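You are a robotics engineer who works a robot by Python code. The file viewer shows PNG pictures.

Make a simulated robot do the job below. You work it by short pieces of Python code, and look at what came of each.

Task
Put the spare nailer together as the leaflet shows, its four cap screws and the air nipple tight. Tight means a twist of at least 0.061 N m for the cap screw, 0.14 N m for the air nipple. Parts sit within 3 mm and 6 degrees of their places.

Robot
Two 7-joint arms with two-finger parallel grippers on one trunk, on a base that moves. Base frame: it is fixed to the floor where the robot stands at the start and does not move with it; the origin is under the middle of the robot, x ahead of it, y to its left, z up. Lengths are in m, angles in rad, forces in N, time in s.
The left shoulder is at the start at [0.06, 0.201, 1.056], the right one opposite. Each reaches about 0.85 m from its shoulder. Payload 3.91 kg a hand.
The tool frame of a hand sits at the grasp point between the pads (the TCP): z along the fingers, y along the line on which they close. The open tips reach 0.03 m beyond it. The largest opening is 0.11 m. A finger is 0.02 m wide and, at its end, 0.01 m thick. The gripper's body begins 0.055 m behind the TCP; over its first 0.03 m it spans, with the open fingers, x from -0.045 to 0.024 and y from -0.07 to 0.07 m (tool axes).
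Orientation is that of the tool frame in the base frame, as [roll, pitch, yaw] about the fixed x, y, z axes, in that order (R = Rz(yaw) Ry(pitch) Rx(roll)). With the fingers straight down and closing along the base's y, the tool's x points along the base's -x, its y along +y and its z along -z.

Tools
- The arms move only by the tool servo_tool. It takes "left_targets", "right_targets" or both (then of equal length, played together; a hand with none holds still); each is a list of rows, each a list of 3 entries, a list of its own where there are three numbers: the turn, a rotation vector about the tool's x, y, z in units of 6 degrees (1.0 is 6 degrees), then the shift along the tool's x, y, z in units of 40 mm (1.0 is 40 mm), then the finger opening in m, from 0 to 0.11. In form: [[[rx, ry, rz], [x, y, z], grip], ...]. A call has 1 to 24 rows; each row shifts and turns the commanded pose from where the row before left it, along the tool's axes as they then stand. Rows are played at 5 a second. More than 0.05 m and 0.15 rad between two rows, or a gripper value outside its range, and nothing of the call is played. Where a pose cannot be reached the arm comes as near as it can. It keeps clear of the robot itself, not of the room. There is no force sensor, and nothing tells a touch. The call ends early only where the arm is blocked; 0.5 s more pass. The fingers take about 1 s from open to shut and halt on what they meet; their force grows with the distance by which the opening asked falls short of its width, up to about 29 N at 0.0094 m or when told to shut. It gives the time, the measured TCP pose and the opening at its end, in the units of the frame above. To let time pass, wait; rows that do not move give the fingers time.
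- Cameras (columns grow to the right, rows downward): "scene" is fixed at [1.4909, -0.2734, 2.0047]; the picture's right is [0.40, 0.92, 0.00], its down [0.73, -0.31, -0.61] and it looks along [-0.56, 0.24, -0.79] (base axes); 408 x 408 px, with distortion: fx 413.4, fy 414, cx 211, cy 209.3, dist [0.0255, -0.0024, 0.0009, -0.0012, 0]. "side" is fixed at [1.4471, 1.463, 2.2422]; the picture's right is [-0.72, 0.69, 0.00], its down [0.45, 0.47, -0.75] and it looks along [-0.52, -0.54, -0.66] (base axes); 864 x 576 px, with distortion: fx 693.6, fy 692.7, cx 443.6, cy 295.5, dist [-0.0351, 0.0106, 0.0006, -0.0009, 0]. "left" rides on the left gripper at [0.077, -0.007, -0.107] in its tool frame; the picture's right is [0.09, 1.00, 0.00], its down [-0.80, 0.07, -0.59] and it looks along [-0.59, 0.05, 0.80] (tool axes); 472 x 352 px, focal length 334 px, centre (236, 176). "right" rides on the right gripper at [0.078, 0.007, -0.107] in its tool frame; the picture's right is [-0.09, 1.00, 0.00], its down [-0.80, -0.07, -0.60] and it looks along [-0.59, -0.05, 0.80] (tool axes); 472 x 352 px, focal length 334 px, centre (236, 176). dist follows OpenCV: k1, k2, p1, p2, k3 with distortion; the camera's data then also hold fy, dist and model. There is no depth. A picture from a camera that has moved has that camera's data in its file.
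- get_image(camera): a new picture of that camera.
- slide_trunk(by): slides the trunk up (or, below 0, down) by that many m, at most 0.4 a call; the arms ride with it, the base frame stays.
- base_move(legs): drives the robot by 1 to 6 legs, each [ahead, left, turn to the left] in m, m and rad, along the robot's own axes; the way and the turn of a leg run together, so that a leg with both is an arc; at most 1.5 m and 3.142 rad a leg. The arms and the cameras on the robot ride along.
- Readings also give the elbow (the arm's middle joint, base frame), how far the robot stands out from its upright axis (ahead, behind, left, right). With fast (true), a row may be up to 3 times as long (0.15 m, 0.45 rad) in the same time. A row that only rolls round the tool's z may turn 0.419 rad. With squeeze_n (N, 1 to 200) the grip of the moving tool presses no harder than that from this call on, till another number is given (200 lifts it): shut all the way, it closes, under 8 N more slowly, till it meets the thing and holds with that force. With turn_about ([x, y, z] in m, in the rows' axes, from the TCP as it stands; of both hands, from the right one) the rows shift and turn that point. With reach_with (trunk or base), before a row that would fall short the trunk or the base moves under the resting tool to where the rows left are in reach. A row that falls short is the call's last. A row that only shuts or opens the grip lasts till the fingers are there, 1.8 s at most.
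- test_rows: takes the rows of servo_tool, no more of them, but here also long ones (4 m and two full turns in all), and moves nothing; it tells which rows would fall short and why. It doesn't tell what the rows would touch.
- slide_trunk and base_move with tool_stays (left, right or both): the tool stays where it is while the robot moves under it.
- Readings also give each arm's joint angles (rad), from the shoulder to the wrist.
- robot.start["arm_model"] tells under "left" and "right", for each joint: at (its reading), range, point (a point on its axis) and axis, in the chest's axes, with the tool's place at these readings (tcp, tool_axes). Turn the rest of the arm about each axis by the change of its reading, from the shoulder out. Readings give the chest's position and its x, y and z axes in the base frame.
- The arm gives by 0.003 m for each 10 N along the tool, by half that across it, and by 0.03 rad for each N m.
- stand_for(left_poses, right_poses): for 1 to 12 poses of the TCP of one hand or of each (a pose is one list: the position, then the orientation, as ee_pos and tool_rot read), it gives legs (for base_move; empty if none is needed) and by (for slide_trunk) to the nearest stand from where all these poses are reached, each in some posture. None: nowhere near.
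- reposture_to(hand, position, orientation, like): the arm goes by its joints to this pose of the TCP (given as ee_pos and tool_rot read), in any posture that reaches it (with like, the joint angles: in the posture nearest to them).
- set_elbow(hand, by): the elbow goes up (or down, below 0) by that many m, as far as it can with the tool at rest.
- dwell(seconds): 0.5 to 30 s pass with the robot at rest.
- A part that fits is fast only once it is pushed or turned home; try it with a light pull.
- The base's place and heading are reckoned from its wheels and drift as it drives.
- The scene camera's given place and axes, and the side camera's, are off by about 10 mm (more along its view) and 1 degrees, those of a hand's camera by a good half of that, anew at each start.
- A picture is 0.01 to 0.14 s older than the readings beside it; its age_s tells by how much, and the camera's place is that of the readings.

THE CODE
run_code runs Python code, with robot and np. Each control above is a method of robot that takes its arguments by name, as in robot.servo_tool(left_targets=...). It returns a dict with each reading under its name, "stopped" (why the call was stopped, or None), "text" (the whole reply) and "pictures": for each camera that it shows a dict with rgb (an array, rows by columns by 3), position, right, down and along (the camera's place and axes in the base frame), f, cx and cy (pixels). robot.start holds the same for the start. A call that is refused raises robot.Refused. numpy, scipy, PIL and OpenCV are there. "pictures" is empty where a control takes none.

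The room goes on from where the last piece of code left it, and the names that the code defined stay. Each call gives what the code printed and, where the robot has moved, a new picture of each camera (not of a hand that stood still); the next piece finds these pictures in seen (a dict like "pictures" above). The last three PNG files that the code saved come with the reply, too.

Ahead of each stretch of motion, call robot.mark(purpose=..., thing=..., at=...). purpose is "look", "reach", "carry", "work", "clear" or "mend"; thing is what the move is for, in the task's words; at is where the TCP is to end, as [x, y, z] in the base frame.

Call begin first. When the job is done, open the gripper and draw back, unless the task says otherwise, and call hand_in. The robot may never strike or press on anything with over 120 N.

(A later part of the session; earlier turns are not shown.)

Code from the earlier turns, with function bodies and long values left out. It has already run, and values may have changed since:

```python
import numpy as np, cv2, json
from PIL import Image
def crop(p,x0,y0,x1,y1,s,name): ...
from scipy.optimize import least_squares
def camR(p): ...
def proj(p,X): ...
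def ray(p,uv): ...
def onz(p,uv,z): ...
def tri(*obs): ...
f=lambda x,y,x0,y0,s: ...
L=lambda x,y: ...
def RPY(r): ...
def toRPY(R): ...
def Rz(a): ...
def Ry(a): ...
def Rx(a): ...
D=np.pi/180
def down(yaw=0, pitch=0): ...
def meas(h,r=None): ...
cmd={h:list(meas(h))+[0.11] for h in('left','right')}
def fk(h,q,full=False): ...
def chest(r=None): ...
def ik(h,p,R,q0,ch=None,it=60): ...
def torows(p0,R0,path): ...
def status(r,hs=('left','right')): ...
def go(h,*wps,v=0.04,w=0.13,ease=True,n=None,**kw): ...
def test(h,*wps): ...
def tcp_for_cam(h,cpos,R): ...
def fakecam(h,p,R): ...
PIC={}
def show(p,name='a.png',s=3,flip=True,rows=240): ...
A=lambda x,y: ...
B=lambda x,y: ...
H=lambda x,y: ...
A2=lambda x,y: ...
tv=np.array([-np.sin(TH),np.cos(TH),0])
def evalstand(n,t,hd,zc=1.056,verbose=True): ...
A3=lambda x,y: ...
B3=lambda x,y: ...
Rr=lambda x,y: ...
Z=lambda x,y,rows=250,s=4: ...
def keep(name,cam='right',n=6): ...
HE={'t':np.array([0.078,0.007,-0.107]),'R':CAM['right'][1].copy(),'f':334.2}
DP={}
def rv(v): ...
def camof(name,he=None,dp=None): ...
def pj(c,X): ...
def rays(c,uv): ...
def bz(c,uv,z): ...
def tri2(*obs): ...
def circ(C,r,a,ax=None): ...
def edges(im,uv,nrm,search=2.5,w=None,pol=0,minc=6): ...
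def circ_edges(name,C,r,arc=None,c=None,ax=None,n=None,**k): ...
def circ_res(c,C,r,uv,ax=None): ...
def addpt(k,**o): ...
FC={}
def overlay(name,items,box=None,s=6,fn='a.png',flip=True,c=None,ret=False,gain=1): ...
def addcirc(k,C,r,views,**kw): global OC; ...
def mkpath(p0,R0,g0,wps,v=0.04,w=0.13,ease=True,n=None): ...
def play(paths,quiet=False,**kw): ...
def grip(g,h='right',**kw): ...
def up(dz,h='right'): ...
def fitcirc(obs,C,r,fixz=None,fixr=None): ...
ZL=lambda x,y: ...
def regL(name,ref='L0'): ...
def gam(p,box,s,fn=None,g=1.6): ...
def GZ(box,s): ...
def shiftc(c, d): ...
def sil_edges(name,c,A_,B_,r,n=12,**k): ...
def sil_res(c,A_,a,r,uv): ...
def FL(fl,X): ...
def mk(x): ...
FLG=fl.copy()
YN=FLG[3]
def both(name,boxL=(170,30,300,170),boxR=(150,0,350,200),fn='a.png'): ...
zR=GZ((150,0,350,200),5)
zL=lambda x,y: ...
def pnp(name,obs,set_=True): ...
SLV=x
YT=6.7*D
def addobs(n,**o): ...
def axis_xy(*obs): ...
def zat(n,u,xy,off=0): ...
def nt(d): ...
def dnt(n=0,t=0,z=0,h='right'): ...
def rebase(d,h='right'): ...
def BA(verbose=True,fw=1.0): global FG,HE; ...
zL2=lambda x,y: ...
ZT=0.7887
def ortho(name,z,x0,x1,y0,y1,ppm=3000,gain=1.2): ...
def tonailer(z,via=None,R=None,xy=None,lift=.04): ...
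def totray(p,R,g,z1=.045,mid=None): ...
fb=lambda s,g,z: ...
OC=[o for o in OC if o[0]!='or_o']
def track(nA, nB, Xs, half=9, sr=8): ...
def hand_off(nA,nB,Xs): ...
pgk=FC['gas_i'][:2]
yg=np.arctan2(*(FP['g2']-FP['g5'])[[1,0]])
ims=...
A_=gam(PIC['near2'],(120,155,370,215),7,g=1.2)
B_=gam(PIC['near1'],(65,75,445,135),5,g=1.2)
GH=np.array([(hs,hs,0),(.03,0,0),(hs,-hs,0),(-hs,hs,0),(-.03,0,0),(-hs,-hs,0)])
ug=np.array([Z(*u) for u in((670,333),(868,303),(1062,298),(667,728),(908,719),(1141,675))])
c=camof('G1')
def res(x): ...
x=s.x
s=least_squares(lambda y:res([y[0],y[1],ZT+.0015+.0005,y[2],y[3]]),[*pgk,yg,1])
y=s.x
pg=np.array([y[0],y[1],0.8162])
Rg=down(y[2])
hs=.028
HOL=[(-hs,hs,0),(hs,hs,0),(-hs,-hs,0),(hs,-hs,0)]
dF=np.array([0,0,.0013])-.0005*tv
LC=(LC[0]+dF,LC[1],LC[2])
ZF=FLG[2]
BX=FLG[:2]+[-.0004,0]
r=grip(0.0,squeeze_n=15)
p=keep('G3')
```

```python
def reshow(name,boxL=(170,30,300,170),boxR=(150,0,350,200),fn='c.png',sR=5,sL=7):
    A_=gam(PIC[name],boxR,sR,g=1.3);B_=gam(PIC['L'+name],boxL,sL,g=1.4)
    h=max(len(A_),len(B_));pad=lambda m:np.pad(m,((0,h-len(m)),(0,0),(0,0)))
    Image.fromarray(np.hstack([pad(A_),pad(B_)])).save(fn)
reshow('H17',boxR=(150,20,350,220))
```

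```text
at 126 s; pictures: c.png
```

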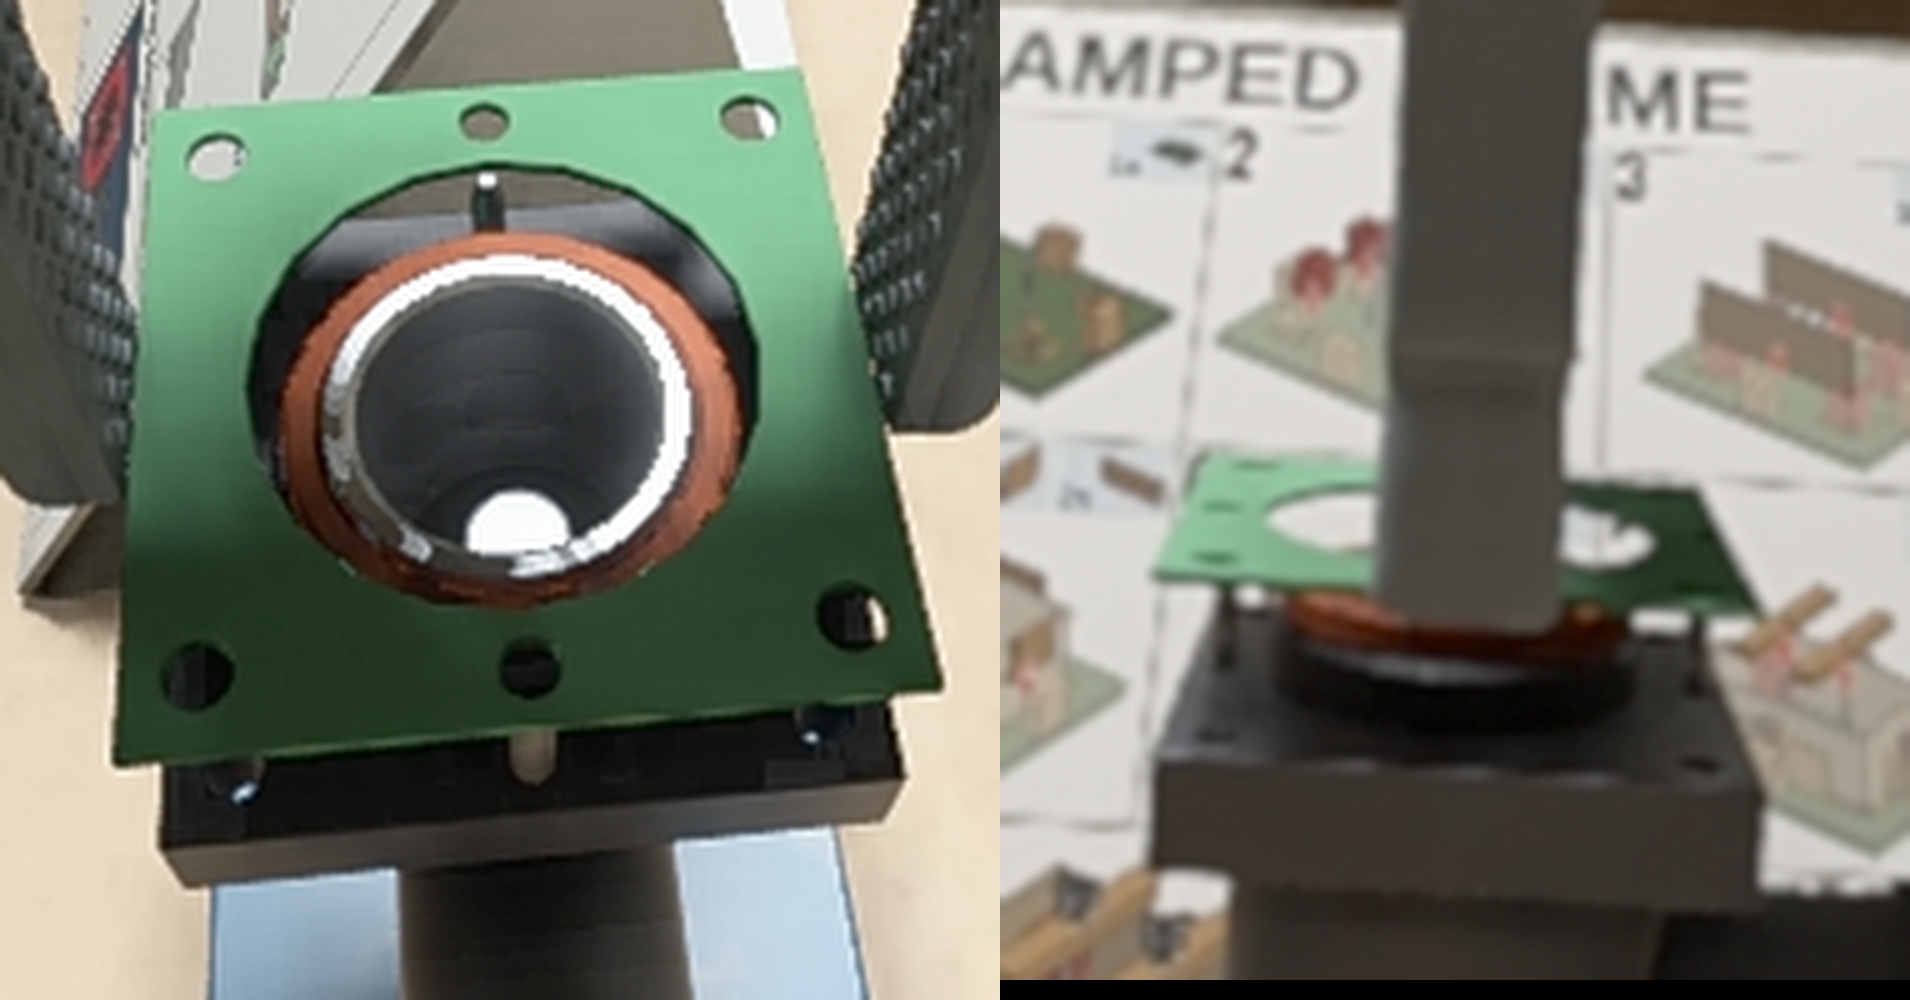

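```python
zR2=GZ((150,20,350,220),5)
pnp('H17',[(FL(FLG,X),zR2(*u)) for X,u in (((-.035,-.035,0),(160,847)),((.035,-.035,0),(905,777)),((0,.03,.012),(487,180)))])
c=camof('H17');cl=camof('LH17')
Xg=[(-hs,hs,0),(0,.03,0),(hs,hs,0),(-hs,-hs,0),(0,-.03,0),(hs,-hs,0),(-.035,.035,0),(.035,.035,0),(-.035,-.035,0),(.035,-.035,0)]
ug=np.array([zR2(*u) for u in((216,157),(484,121),(748,116),(197,676),(529,667),(852,616),(153,111),(801,66),(113,765),(944,688))])
XL=[(-.035,.035,0),(-.035,-.035,0),(-hs,hs,0),(0,.03,0),(hs,hs,0)];uL=np.array([zL(*u) for u in((1153,574),(1761,609),(1212,557),(1222,507),(1255,464))])
res=lambda x:np.r_[(pj(c,FL(x,Xg))-ug).ravel(),(pj(cl,FL(x,XL))-uL).ravel()]
s=least_squares(res,FLG+[0,0,.02,0],x_scale=[1e-3]*3+[.01]);x=s.x;print(nt(x-FLG),(x[2]-ZF)*1e3,(x[3]-YN)/D,s.fun.round(1))
```

```text
H17 hand offset mm [0.57 0.24 1.65] deg [-0.03 -0.03  0.08] res [ 0.1 -0.1 -0.1  0.2  0.  -0.1]
[-0.09  1.24] 20.424822073349613 0.00524962681014664 [-0.3  0.   0.1 -0.6  0.4 -0.9 -0.9  0.4 -0.3 -0.   0.9 -0.1 -0.   0.2  0.4 -0.2 -0.   0.3  0.   0.3  0.5  0.8 -0.6  0.2 -0.7 -0.1 -0.   0.3 -0.   0.2]
at 126 s; pictures: none, as the robot has not moved
```

```python
p0=dnt(.1,-1.2,0)
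go('right',(p0+[0,0,-.003],None),(p0+[0,0,-.0192],None),v=[.003,.004])
both('H18',boxR=(150,20,350,220),fn='d.png')
```

```text
right cmd [0.6333 0.1868 0.9928] err [ 0.  -0.   1.4] [ 0.24 -0.06 -0.29] fk [-0.2 -1.5  3.1] [ 0.31  0.02 -0.16] gap 0.0695 q [ 0.17  0.57 -0.45  1.23 -0.06  1.2  -0.52] ch 1.0564 t 128.0 
left shift [-0.4637  0.1488]
at 128 s; pictures: scene, right, side, d.png
```

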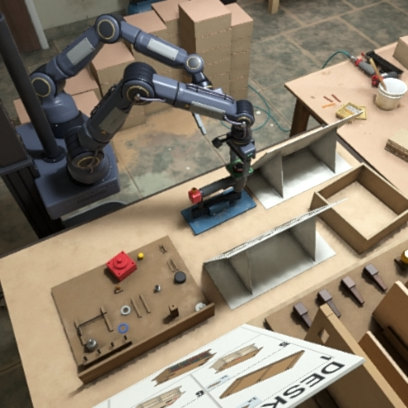

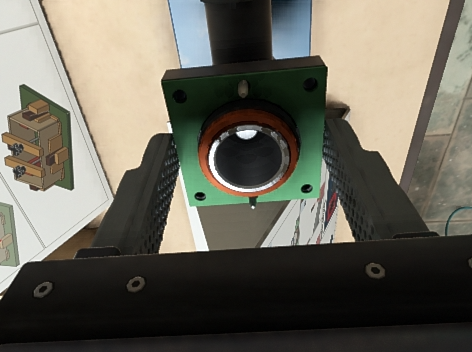

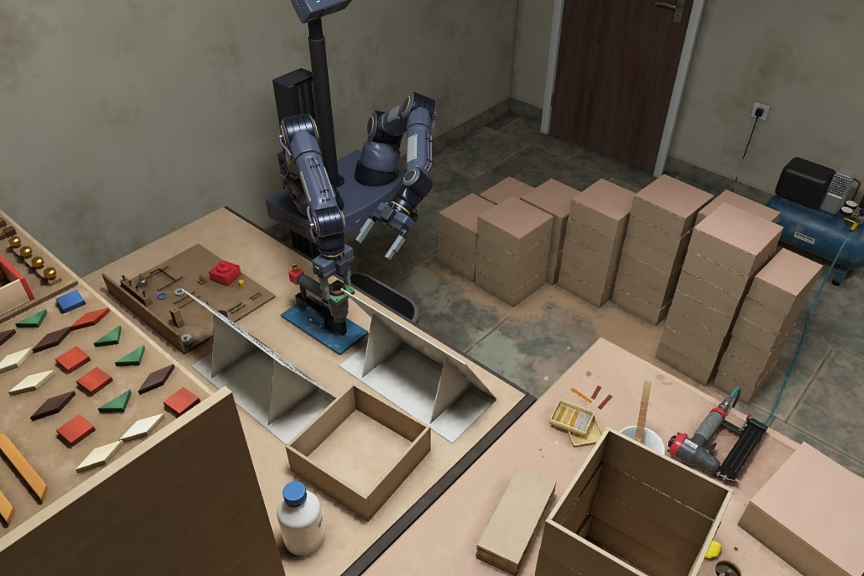

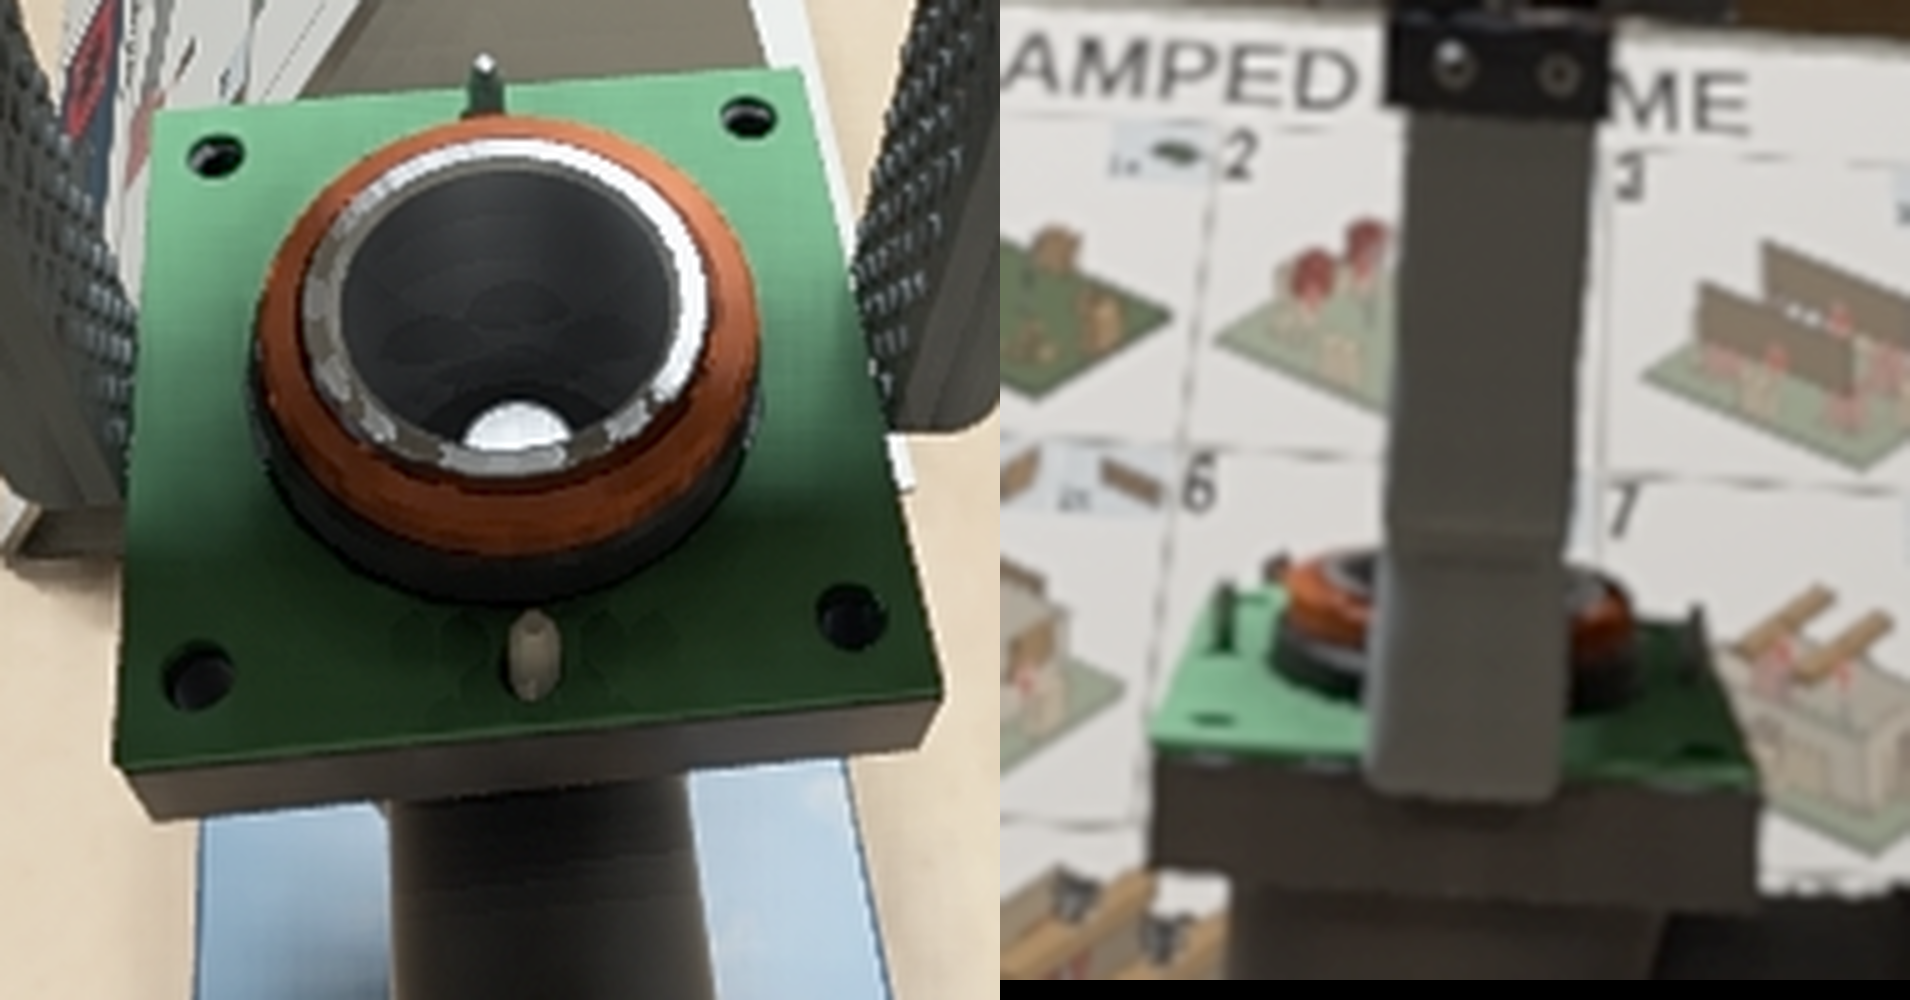

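```python
print('leaflet corner',bz(camof('T1'),np.array(Z(188,630)),ZT-.004),bz(camof('P1'),np.array([430,150.]),ZT-.004))
robot.mark(purpose='clear',thing='green gasket',at=dnt(0,0,45).tolist())
grip(0.078,quiet=True)
pv=FC['valve'][:2];p0=cmd['right'][0]
robot.mark(purpose='reach',thing='white head valve',at=[*pv,0.824])
go('right',(p0+[0,0,.035],None),([0.68,0.05,1.05],down(70*D),0.046),([0.84,-0.15,0.99],down(25*D)),([0.955,-0.135,0.925],down(YT)),([pv[0],pv[1]-.004,0.885],down(YT)),([*pv,0.852],None),v=[.025,.045,.045,.04,.025,.016])
p=keep('V1');show(p,'a.png',4,rows=250)
b=keep('LV1','left',8);b['lc']=shiftc(LC,regL('LV1')[0]);gam(b,(180,35,290,110),9,'b.png')
```

```text
leaflet corner [ 0.8289 -0.0385  0.7847] [ 1.0206 -0.017   0.7847]
right cmd [ 0.9867 -0.103   0.852 ] err [-0.5 -0.3 -0.9] [0.31 0.09 0.15] fk [-1.2 -1.9  1.6] [0.34 0.06 0.16] gap 0.046 q [ 1.09  0.91 -0.78  0.84  0.62  1.21 -0.07] ch 1.0571 t 133.6
at 134 s; pictures: scene, right, side, a.png, b.png
```

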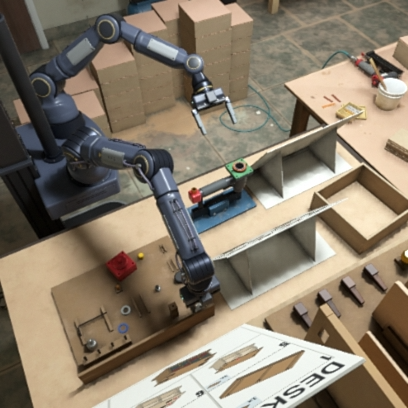

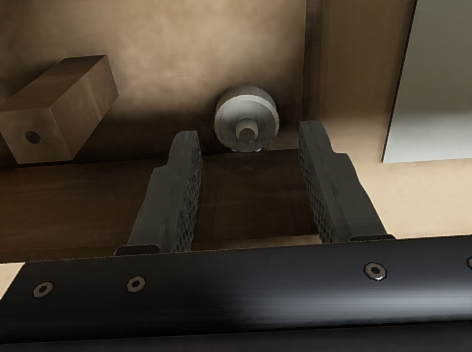

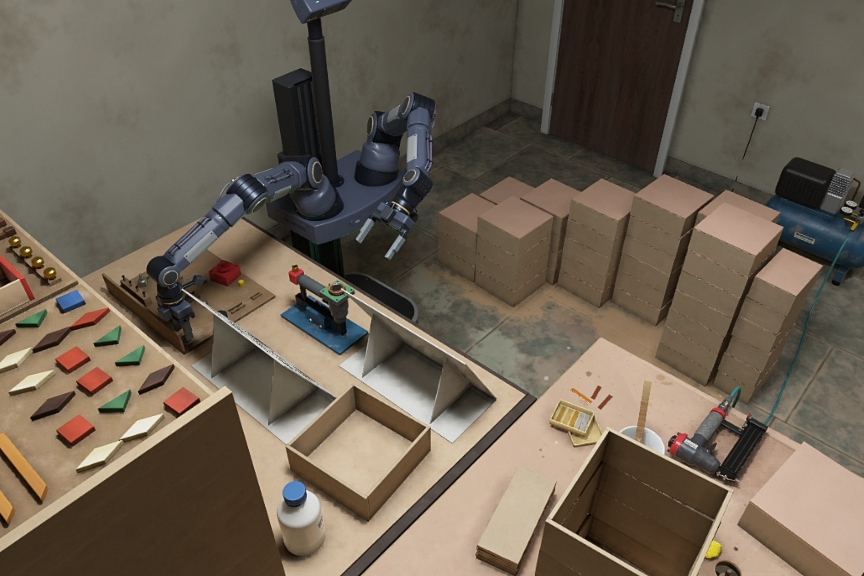

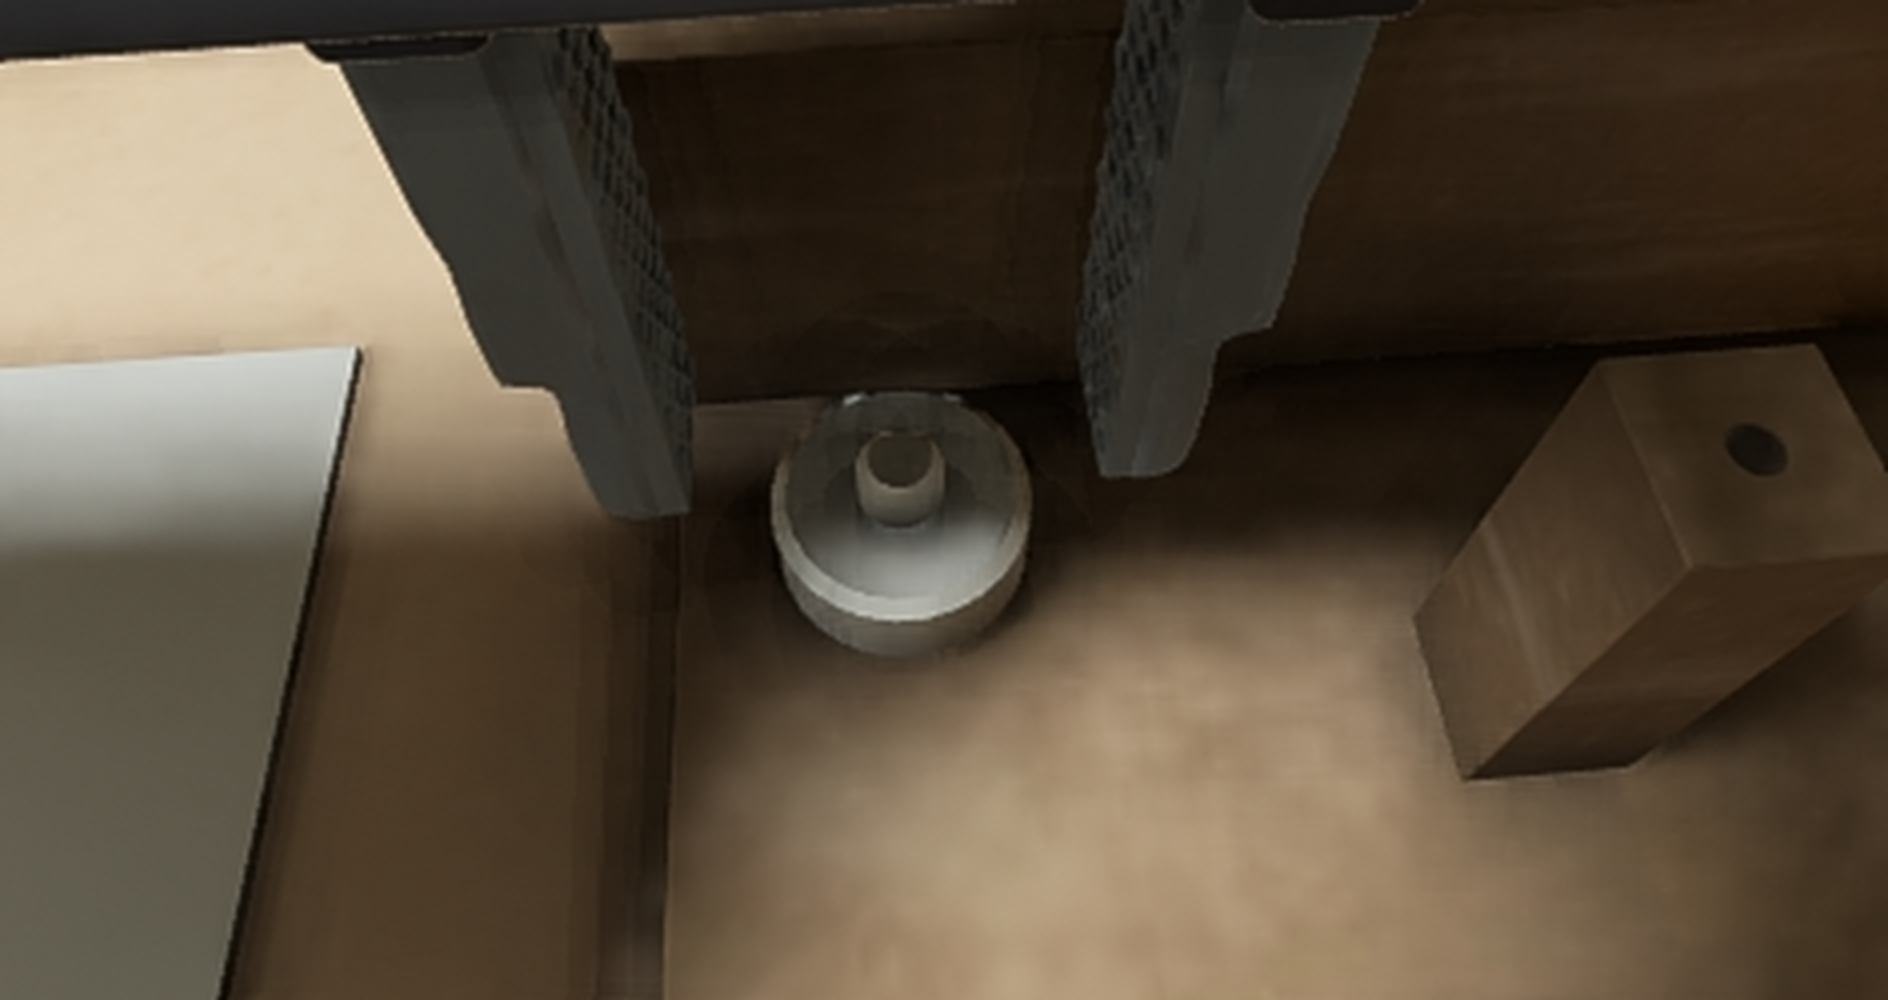

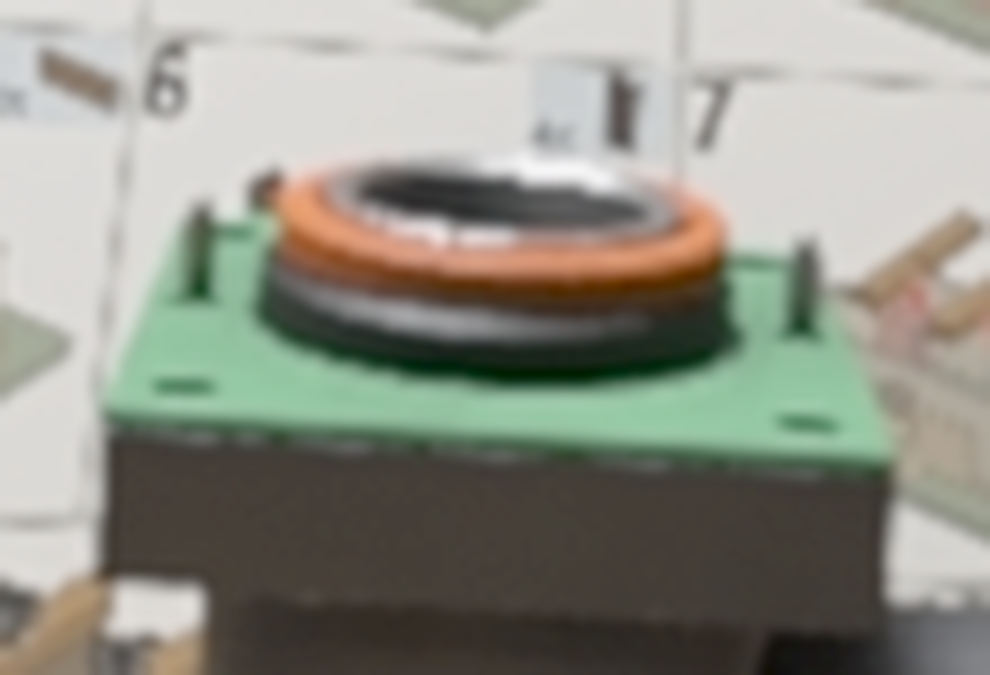

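```python
addobs('V1',pst=(1462,780),pst2=(1633,768))
C=bz(camof('V1'),np.array(Z(901,508)),.801)
OC.append(('valve','V1',circ_edges('V1',C,.0172,search=2,w=(.3,.3,.3),pol=-1,arc=(70,290))))
BA(False);print(FC['valve'],DP['V1'],HE['t'])
C=FC['valve'];ims=[]
for n in('V1','P1','T2'):
    u=pj(camof(n),C[:3])[0];w={'V1':45,'P1':36,'T2':22.5}[n]
    ims.append(overlay(n,[('c',C,C[3]),('c',[*C[:2],ZT],.0146,(255,0,0)),('c',[*C[:2],ZT],C[3],(0,0,255))],box=(round(u[0])-int(w),round(u[1])-int(w),round(u[0])-int(w)+int(2*w),round(u[1])-int(w)+int(2*w)),s=630/(2*w),ret=True,gain=1.5)[:630,:630])
Image.fromarray(np.hstack(ims)).save('a.png')
```

```text
[ 0.9859 -0.1035  0.8023  0.0169] [ 0.0002  0.     -0.0015 -0.0007  0.0001  0.0021] [ 0.0815  0.0036 -0.109 ]
at 134 s; pictures: a.png
```

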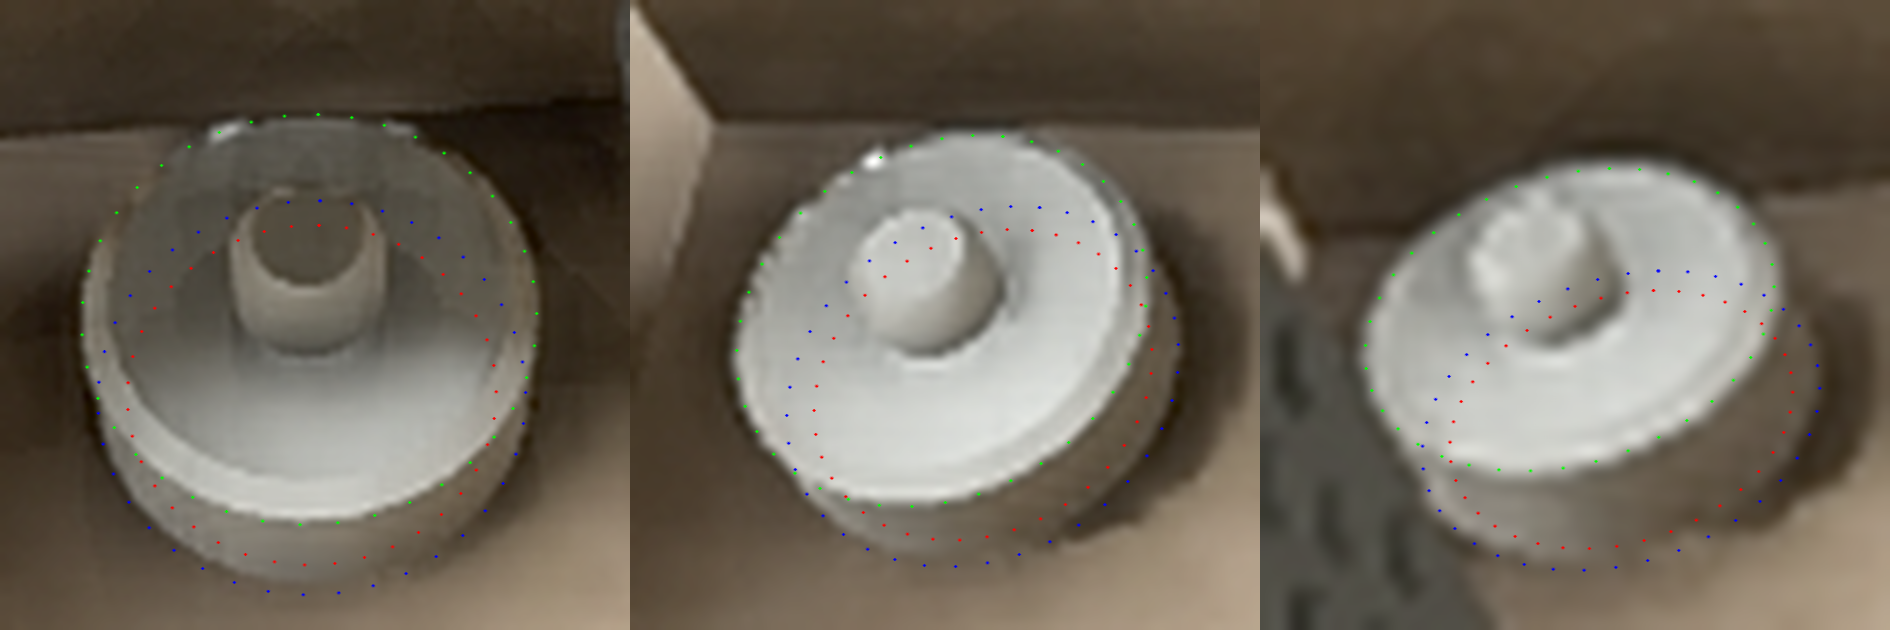

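```python
pg=np.array([0.9857,-0.1035,0.8252])
go('right',(pg+[0,0,.008],None),(pg,None),v=[.012,.005],quiet=True)
r=grip(0.0,squeeze_n=15);keep('V2')
if abs(r['right_finger_gap']-.0335)<.002:
    robot.mark(purpose='carry',thing='white head valve',at=[*BX,1.009])
    go('right',(pg+[0,-.002,.035],None),([0.965,-0.13,0.92],None),([0.84,-0.15,0.995],down(25*D)),([0.685,0.04,1.06],down(72*D)),([*BX,1.045],down(YN)),([*BX,1.0185],down(YN)),v=[.025,.035,.045,.045,.04,.011])
    both('H19')
```

```text
right cmd [ 0.9857 -0.1035  0.8252] err [ 1.1 -0.4 -2. ] [-0.    0.23  0.09] fk [-0.6 -2.3  1.4] [0.02 0.16 0.09] gap 0.0331 q [ 1.1   0.96 -0.76  0.84  0.63  1.17 -0.07] ch 1.0571 t 136.5 
right cmd [0.6331 0.188  1.0185] err [1.  0.2 2.5] [ 0.02  0.27 -0.29] fk [ 0.2 -0.7  3.4] [ 0.18  0.31 -0.19] gap 0.0331 q [ 0.14  0.56 -0.49  1.17 -0.04  1.28 -0.53] ch 1.0561 t 141.2 
left shift [-0.7069  0.3822]
at 141 s; pictures: scene, right, side, a.png
```

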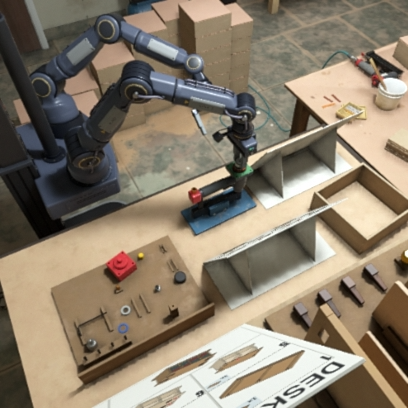

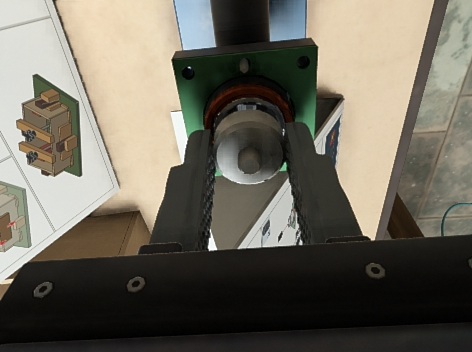

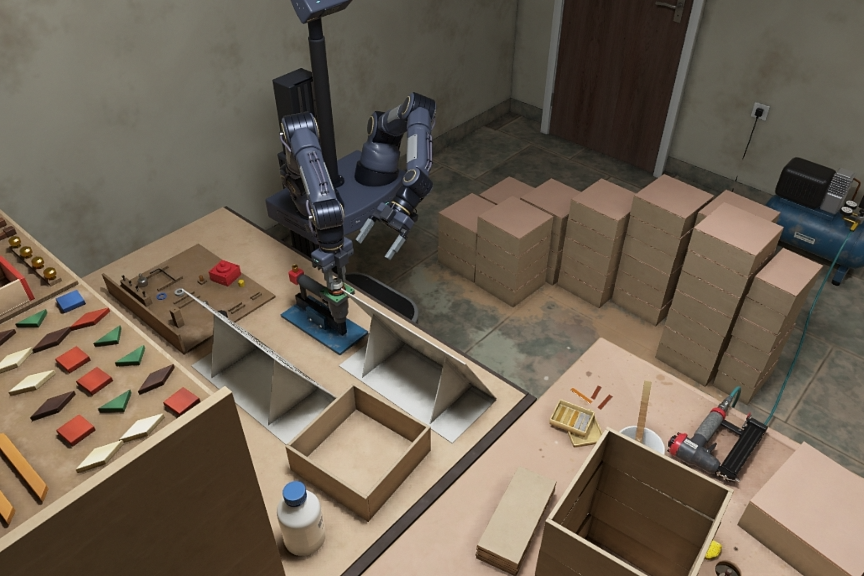

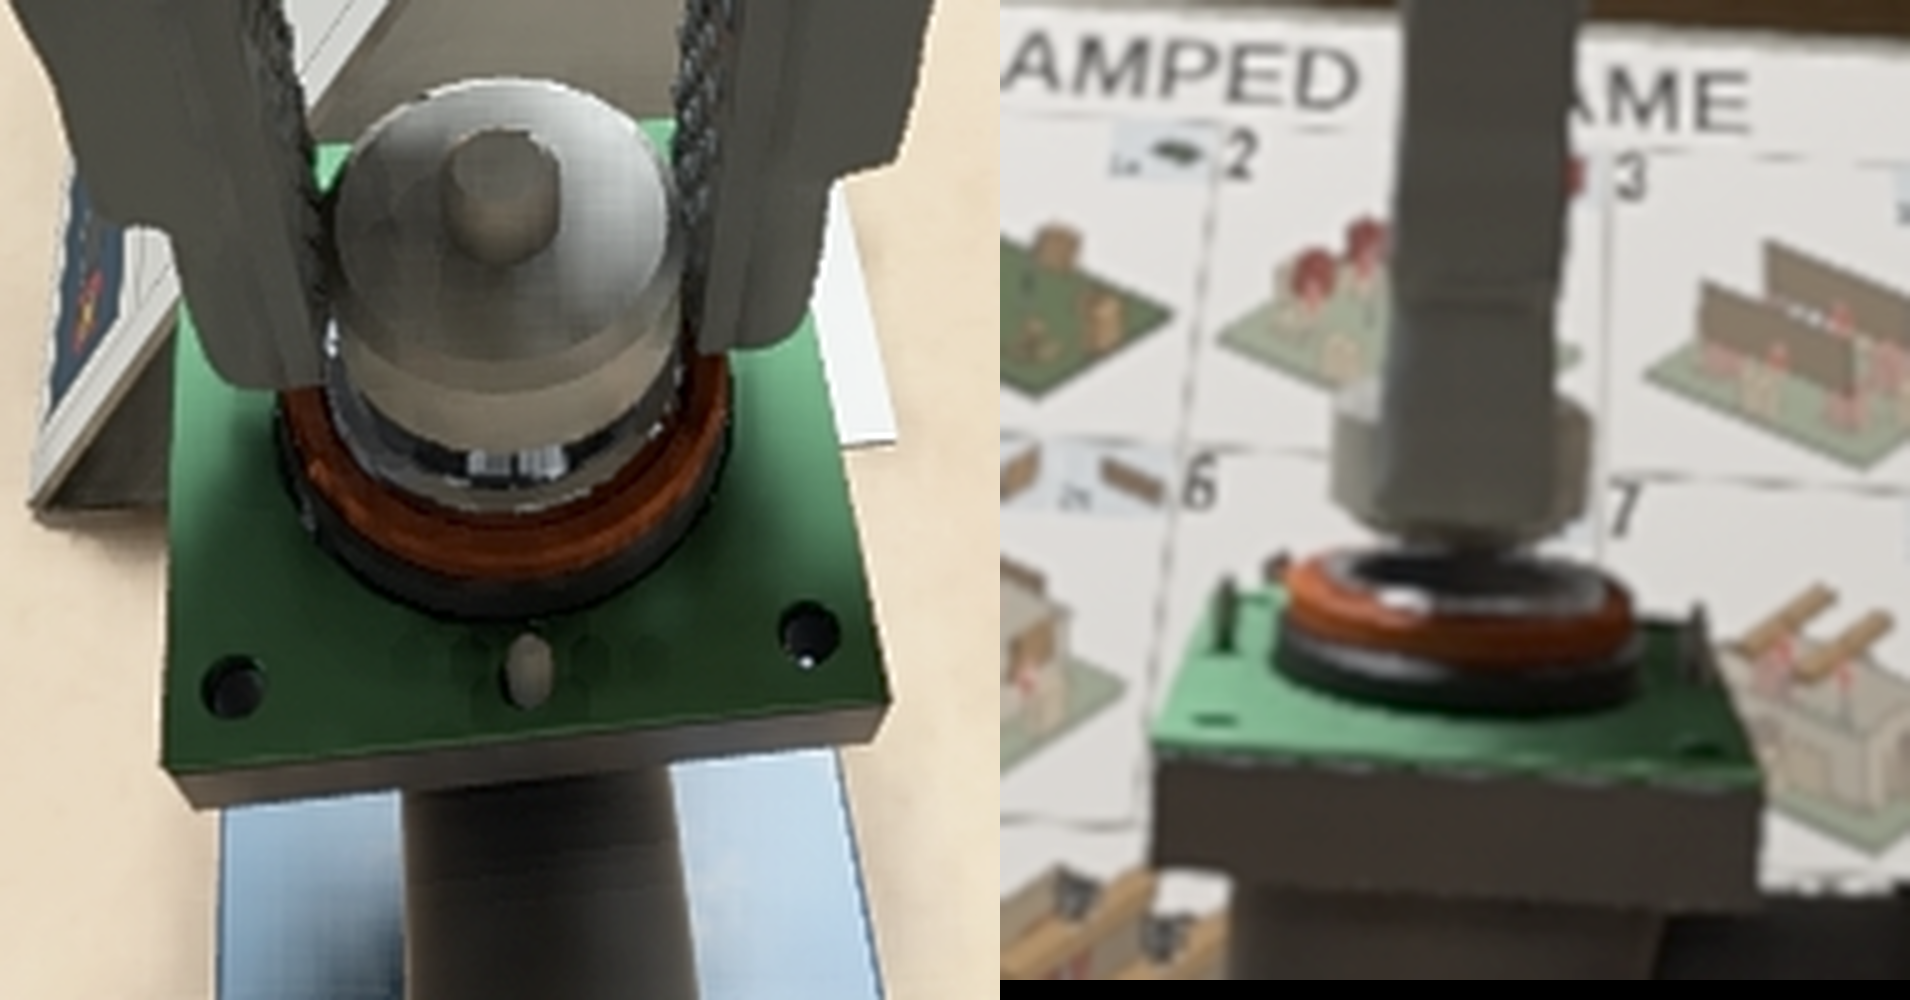

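```python
ZG=.0018
def gpnp(name,pts,zf=zR): return pnp(name,[(FL(FLG,np.array(X)+[0,0,ZG]),zf(*u)) for X,u in pts])
gpnp('H19',[(HOL[2],(234,686)),(HOL[3],(809,632)),((-.035,-.035,0),(161,765)),((.035,-.035,0),(893,695))])
v=axis_xy(('H19',zR(337,232),zR(668,218)),('LH19',zL(1331,460),zL(1592,470)));o=axis_xy(('H19',zR(283,395),zR(729,375)),('LH19',zL(1284,588),zL(1632,605)))
print(nt(v-FLG[:2]),nt(o-FLG[:2]),'body bottom',zat('LH19',zL(1333,497),v),zat('LH19',zL(1588,512),v),'spigot',zat('LH19',zL(1460,552),v,-.013),'sleeve top',SLV[2])
```

```text
H19 hand offset mm [1.21 0.89 0.89] deg [ 0.01 -0.01  0.04] res [-0.4  0.3  0.1  0.2  0.3 -0.3 -0.  -0.1]
[0.65 0.93] [0.42 0.32] body bottom 0.9857834853892378 0.9861150978204797 spigot 0.9828051611585935 sleeve top 0.9769751801216953
at 141 s; pictures: none, as the robot has not moved
```

```python
p0=dnt(-.45,-.7,0)
go('right',(p0+[0,0,-.002],None),(p0+[0,0,-.0098],None),v=[.002,.003])
both('H20')
```

```text
right cmd [0.6327 0.1873 1.0087] err [0.4 0.7 2.5] [ 0.15  0.17 -0.23] fk [-0.4 -1.2  4.9] [ 0.25  0.14 -0.18] gap 0.0331 q [ 0.14  0.56 -0.49  1.2  -0.04  1.25 -0.52] ch 1.0562 t 142.4 
left shift [-0.5023  0.1198]
at 142 s; pictures: scene, right, side, a.png
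```

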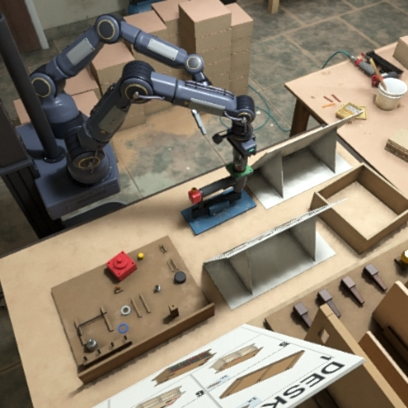

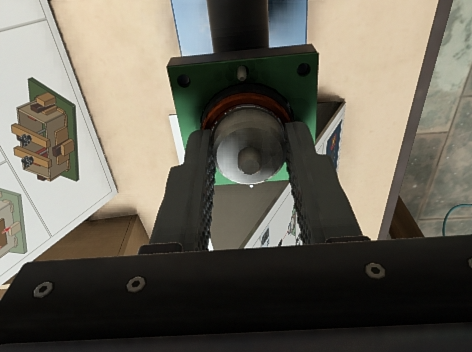

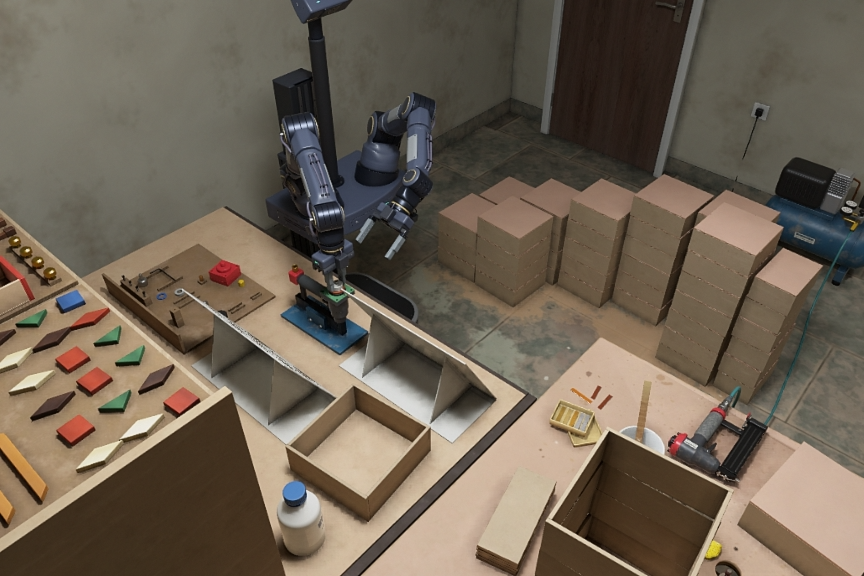

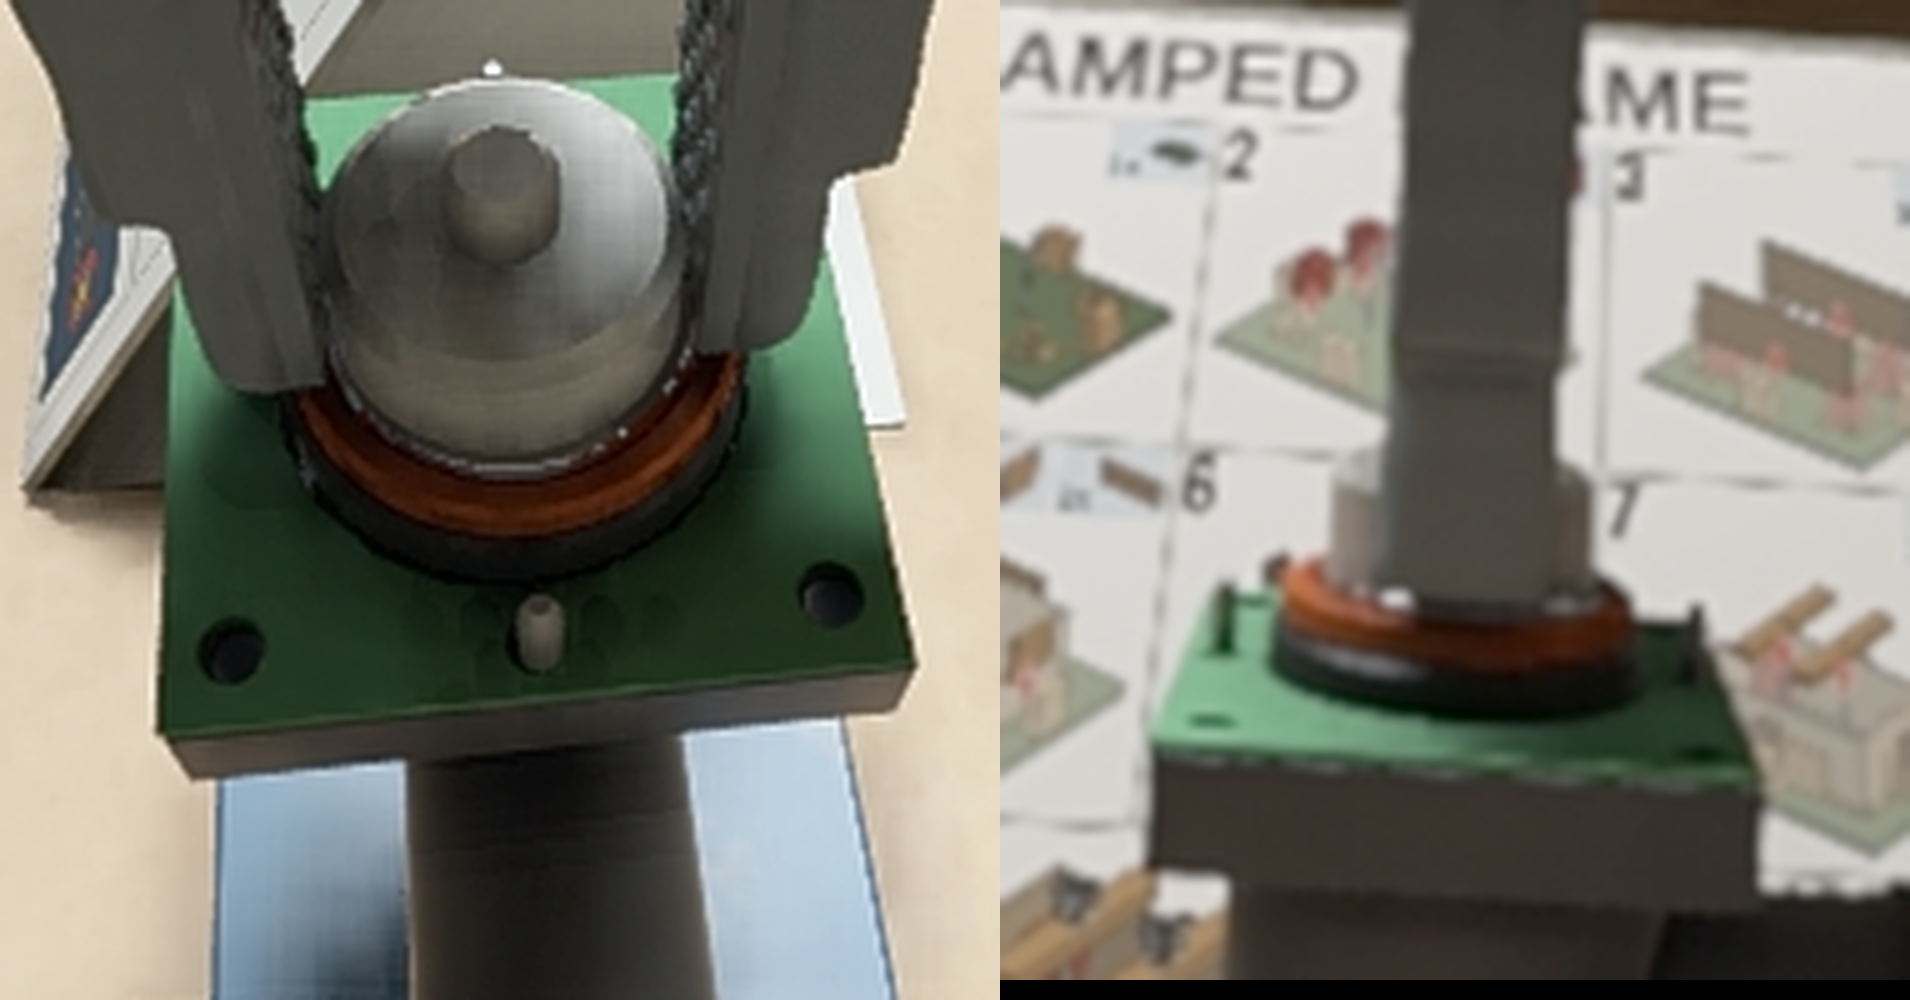

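```python
robot.mark(purpose='clear',thing='white head valve',at=dnt(0,0,45).tolist())
grip(0.043,quiet=True)
pbl=FC['blue_o'][:2]
robot.mark(purpose='reach',thing='blue ring',at=[*pbl,0.817])
totray([*pbl,0.836],down(40*D),0.039)
p=keep('U1');show(p,'a.png',4,rows=250)
def leftpic(n,box=(180,35,290,130),fn='b.png',s=9):
    b=keep(n,'left',8);b['lc']=shiftc(LC,regL(n)[0]);gam(b,box,s,fn)
leftpic('LU1')
```

```text
right cmd [ 0.9459 -0.3435  0.836 ] err [-0.4  0.3  0.1] [-0.11 -0.1  -0.15] fk [-0.6 -0.6  2.4] [-0.   -0.2  -0.12] gap 0.0389 q [ 1.39  0.79 -0.82  1.24  0.79  1.05 -1.26] ch 1.0559 t 149.3
at 149 s; pictures: scene, right, side, a.png, b.png
```

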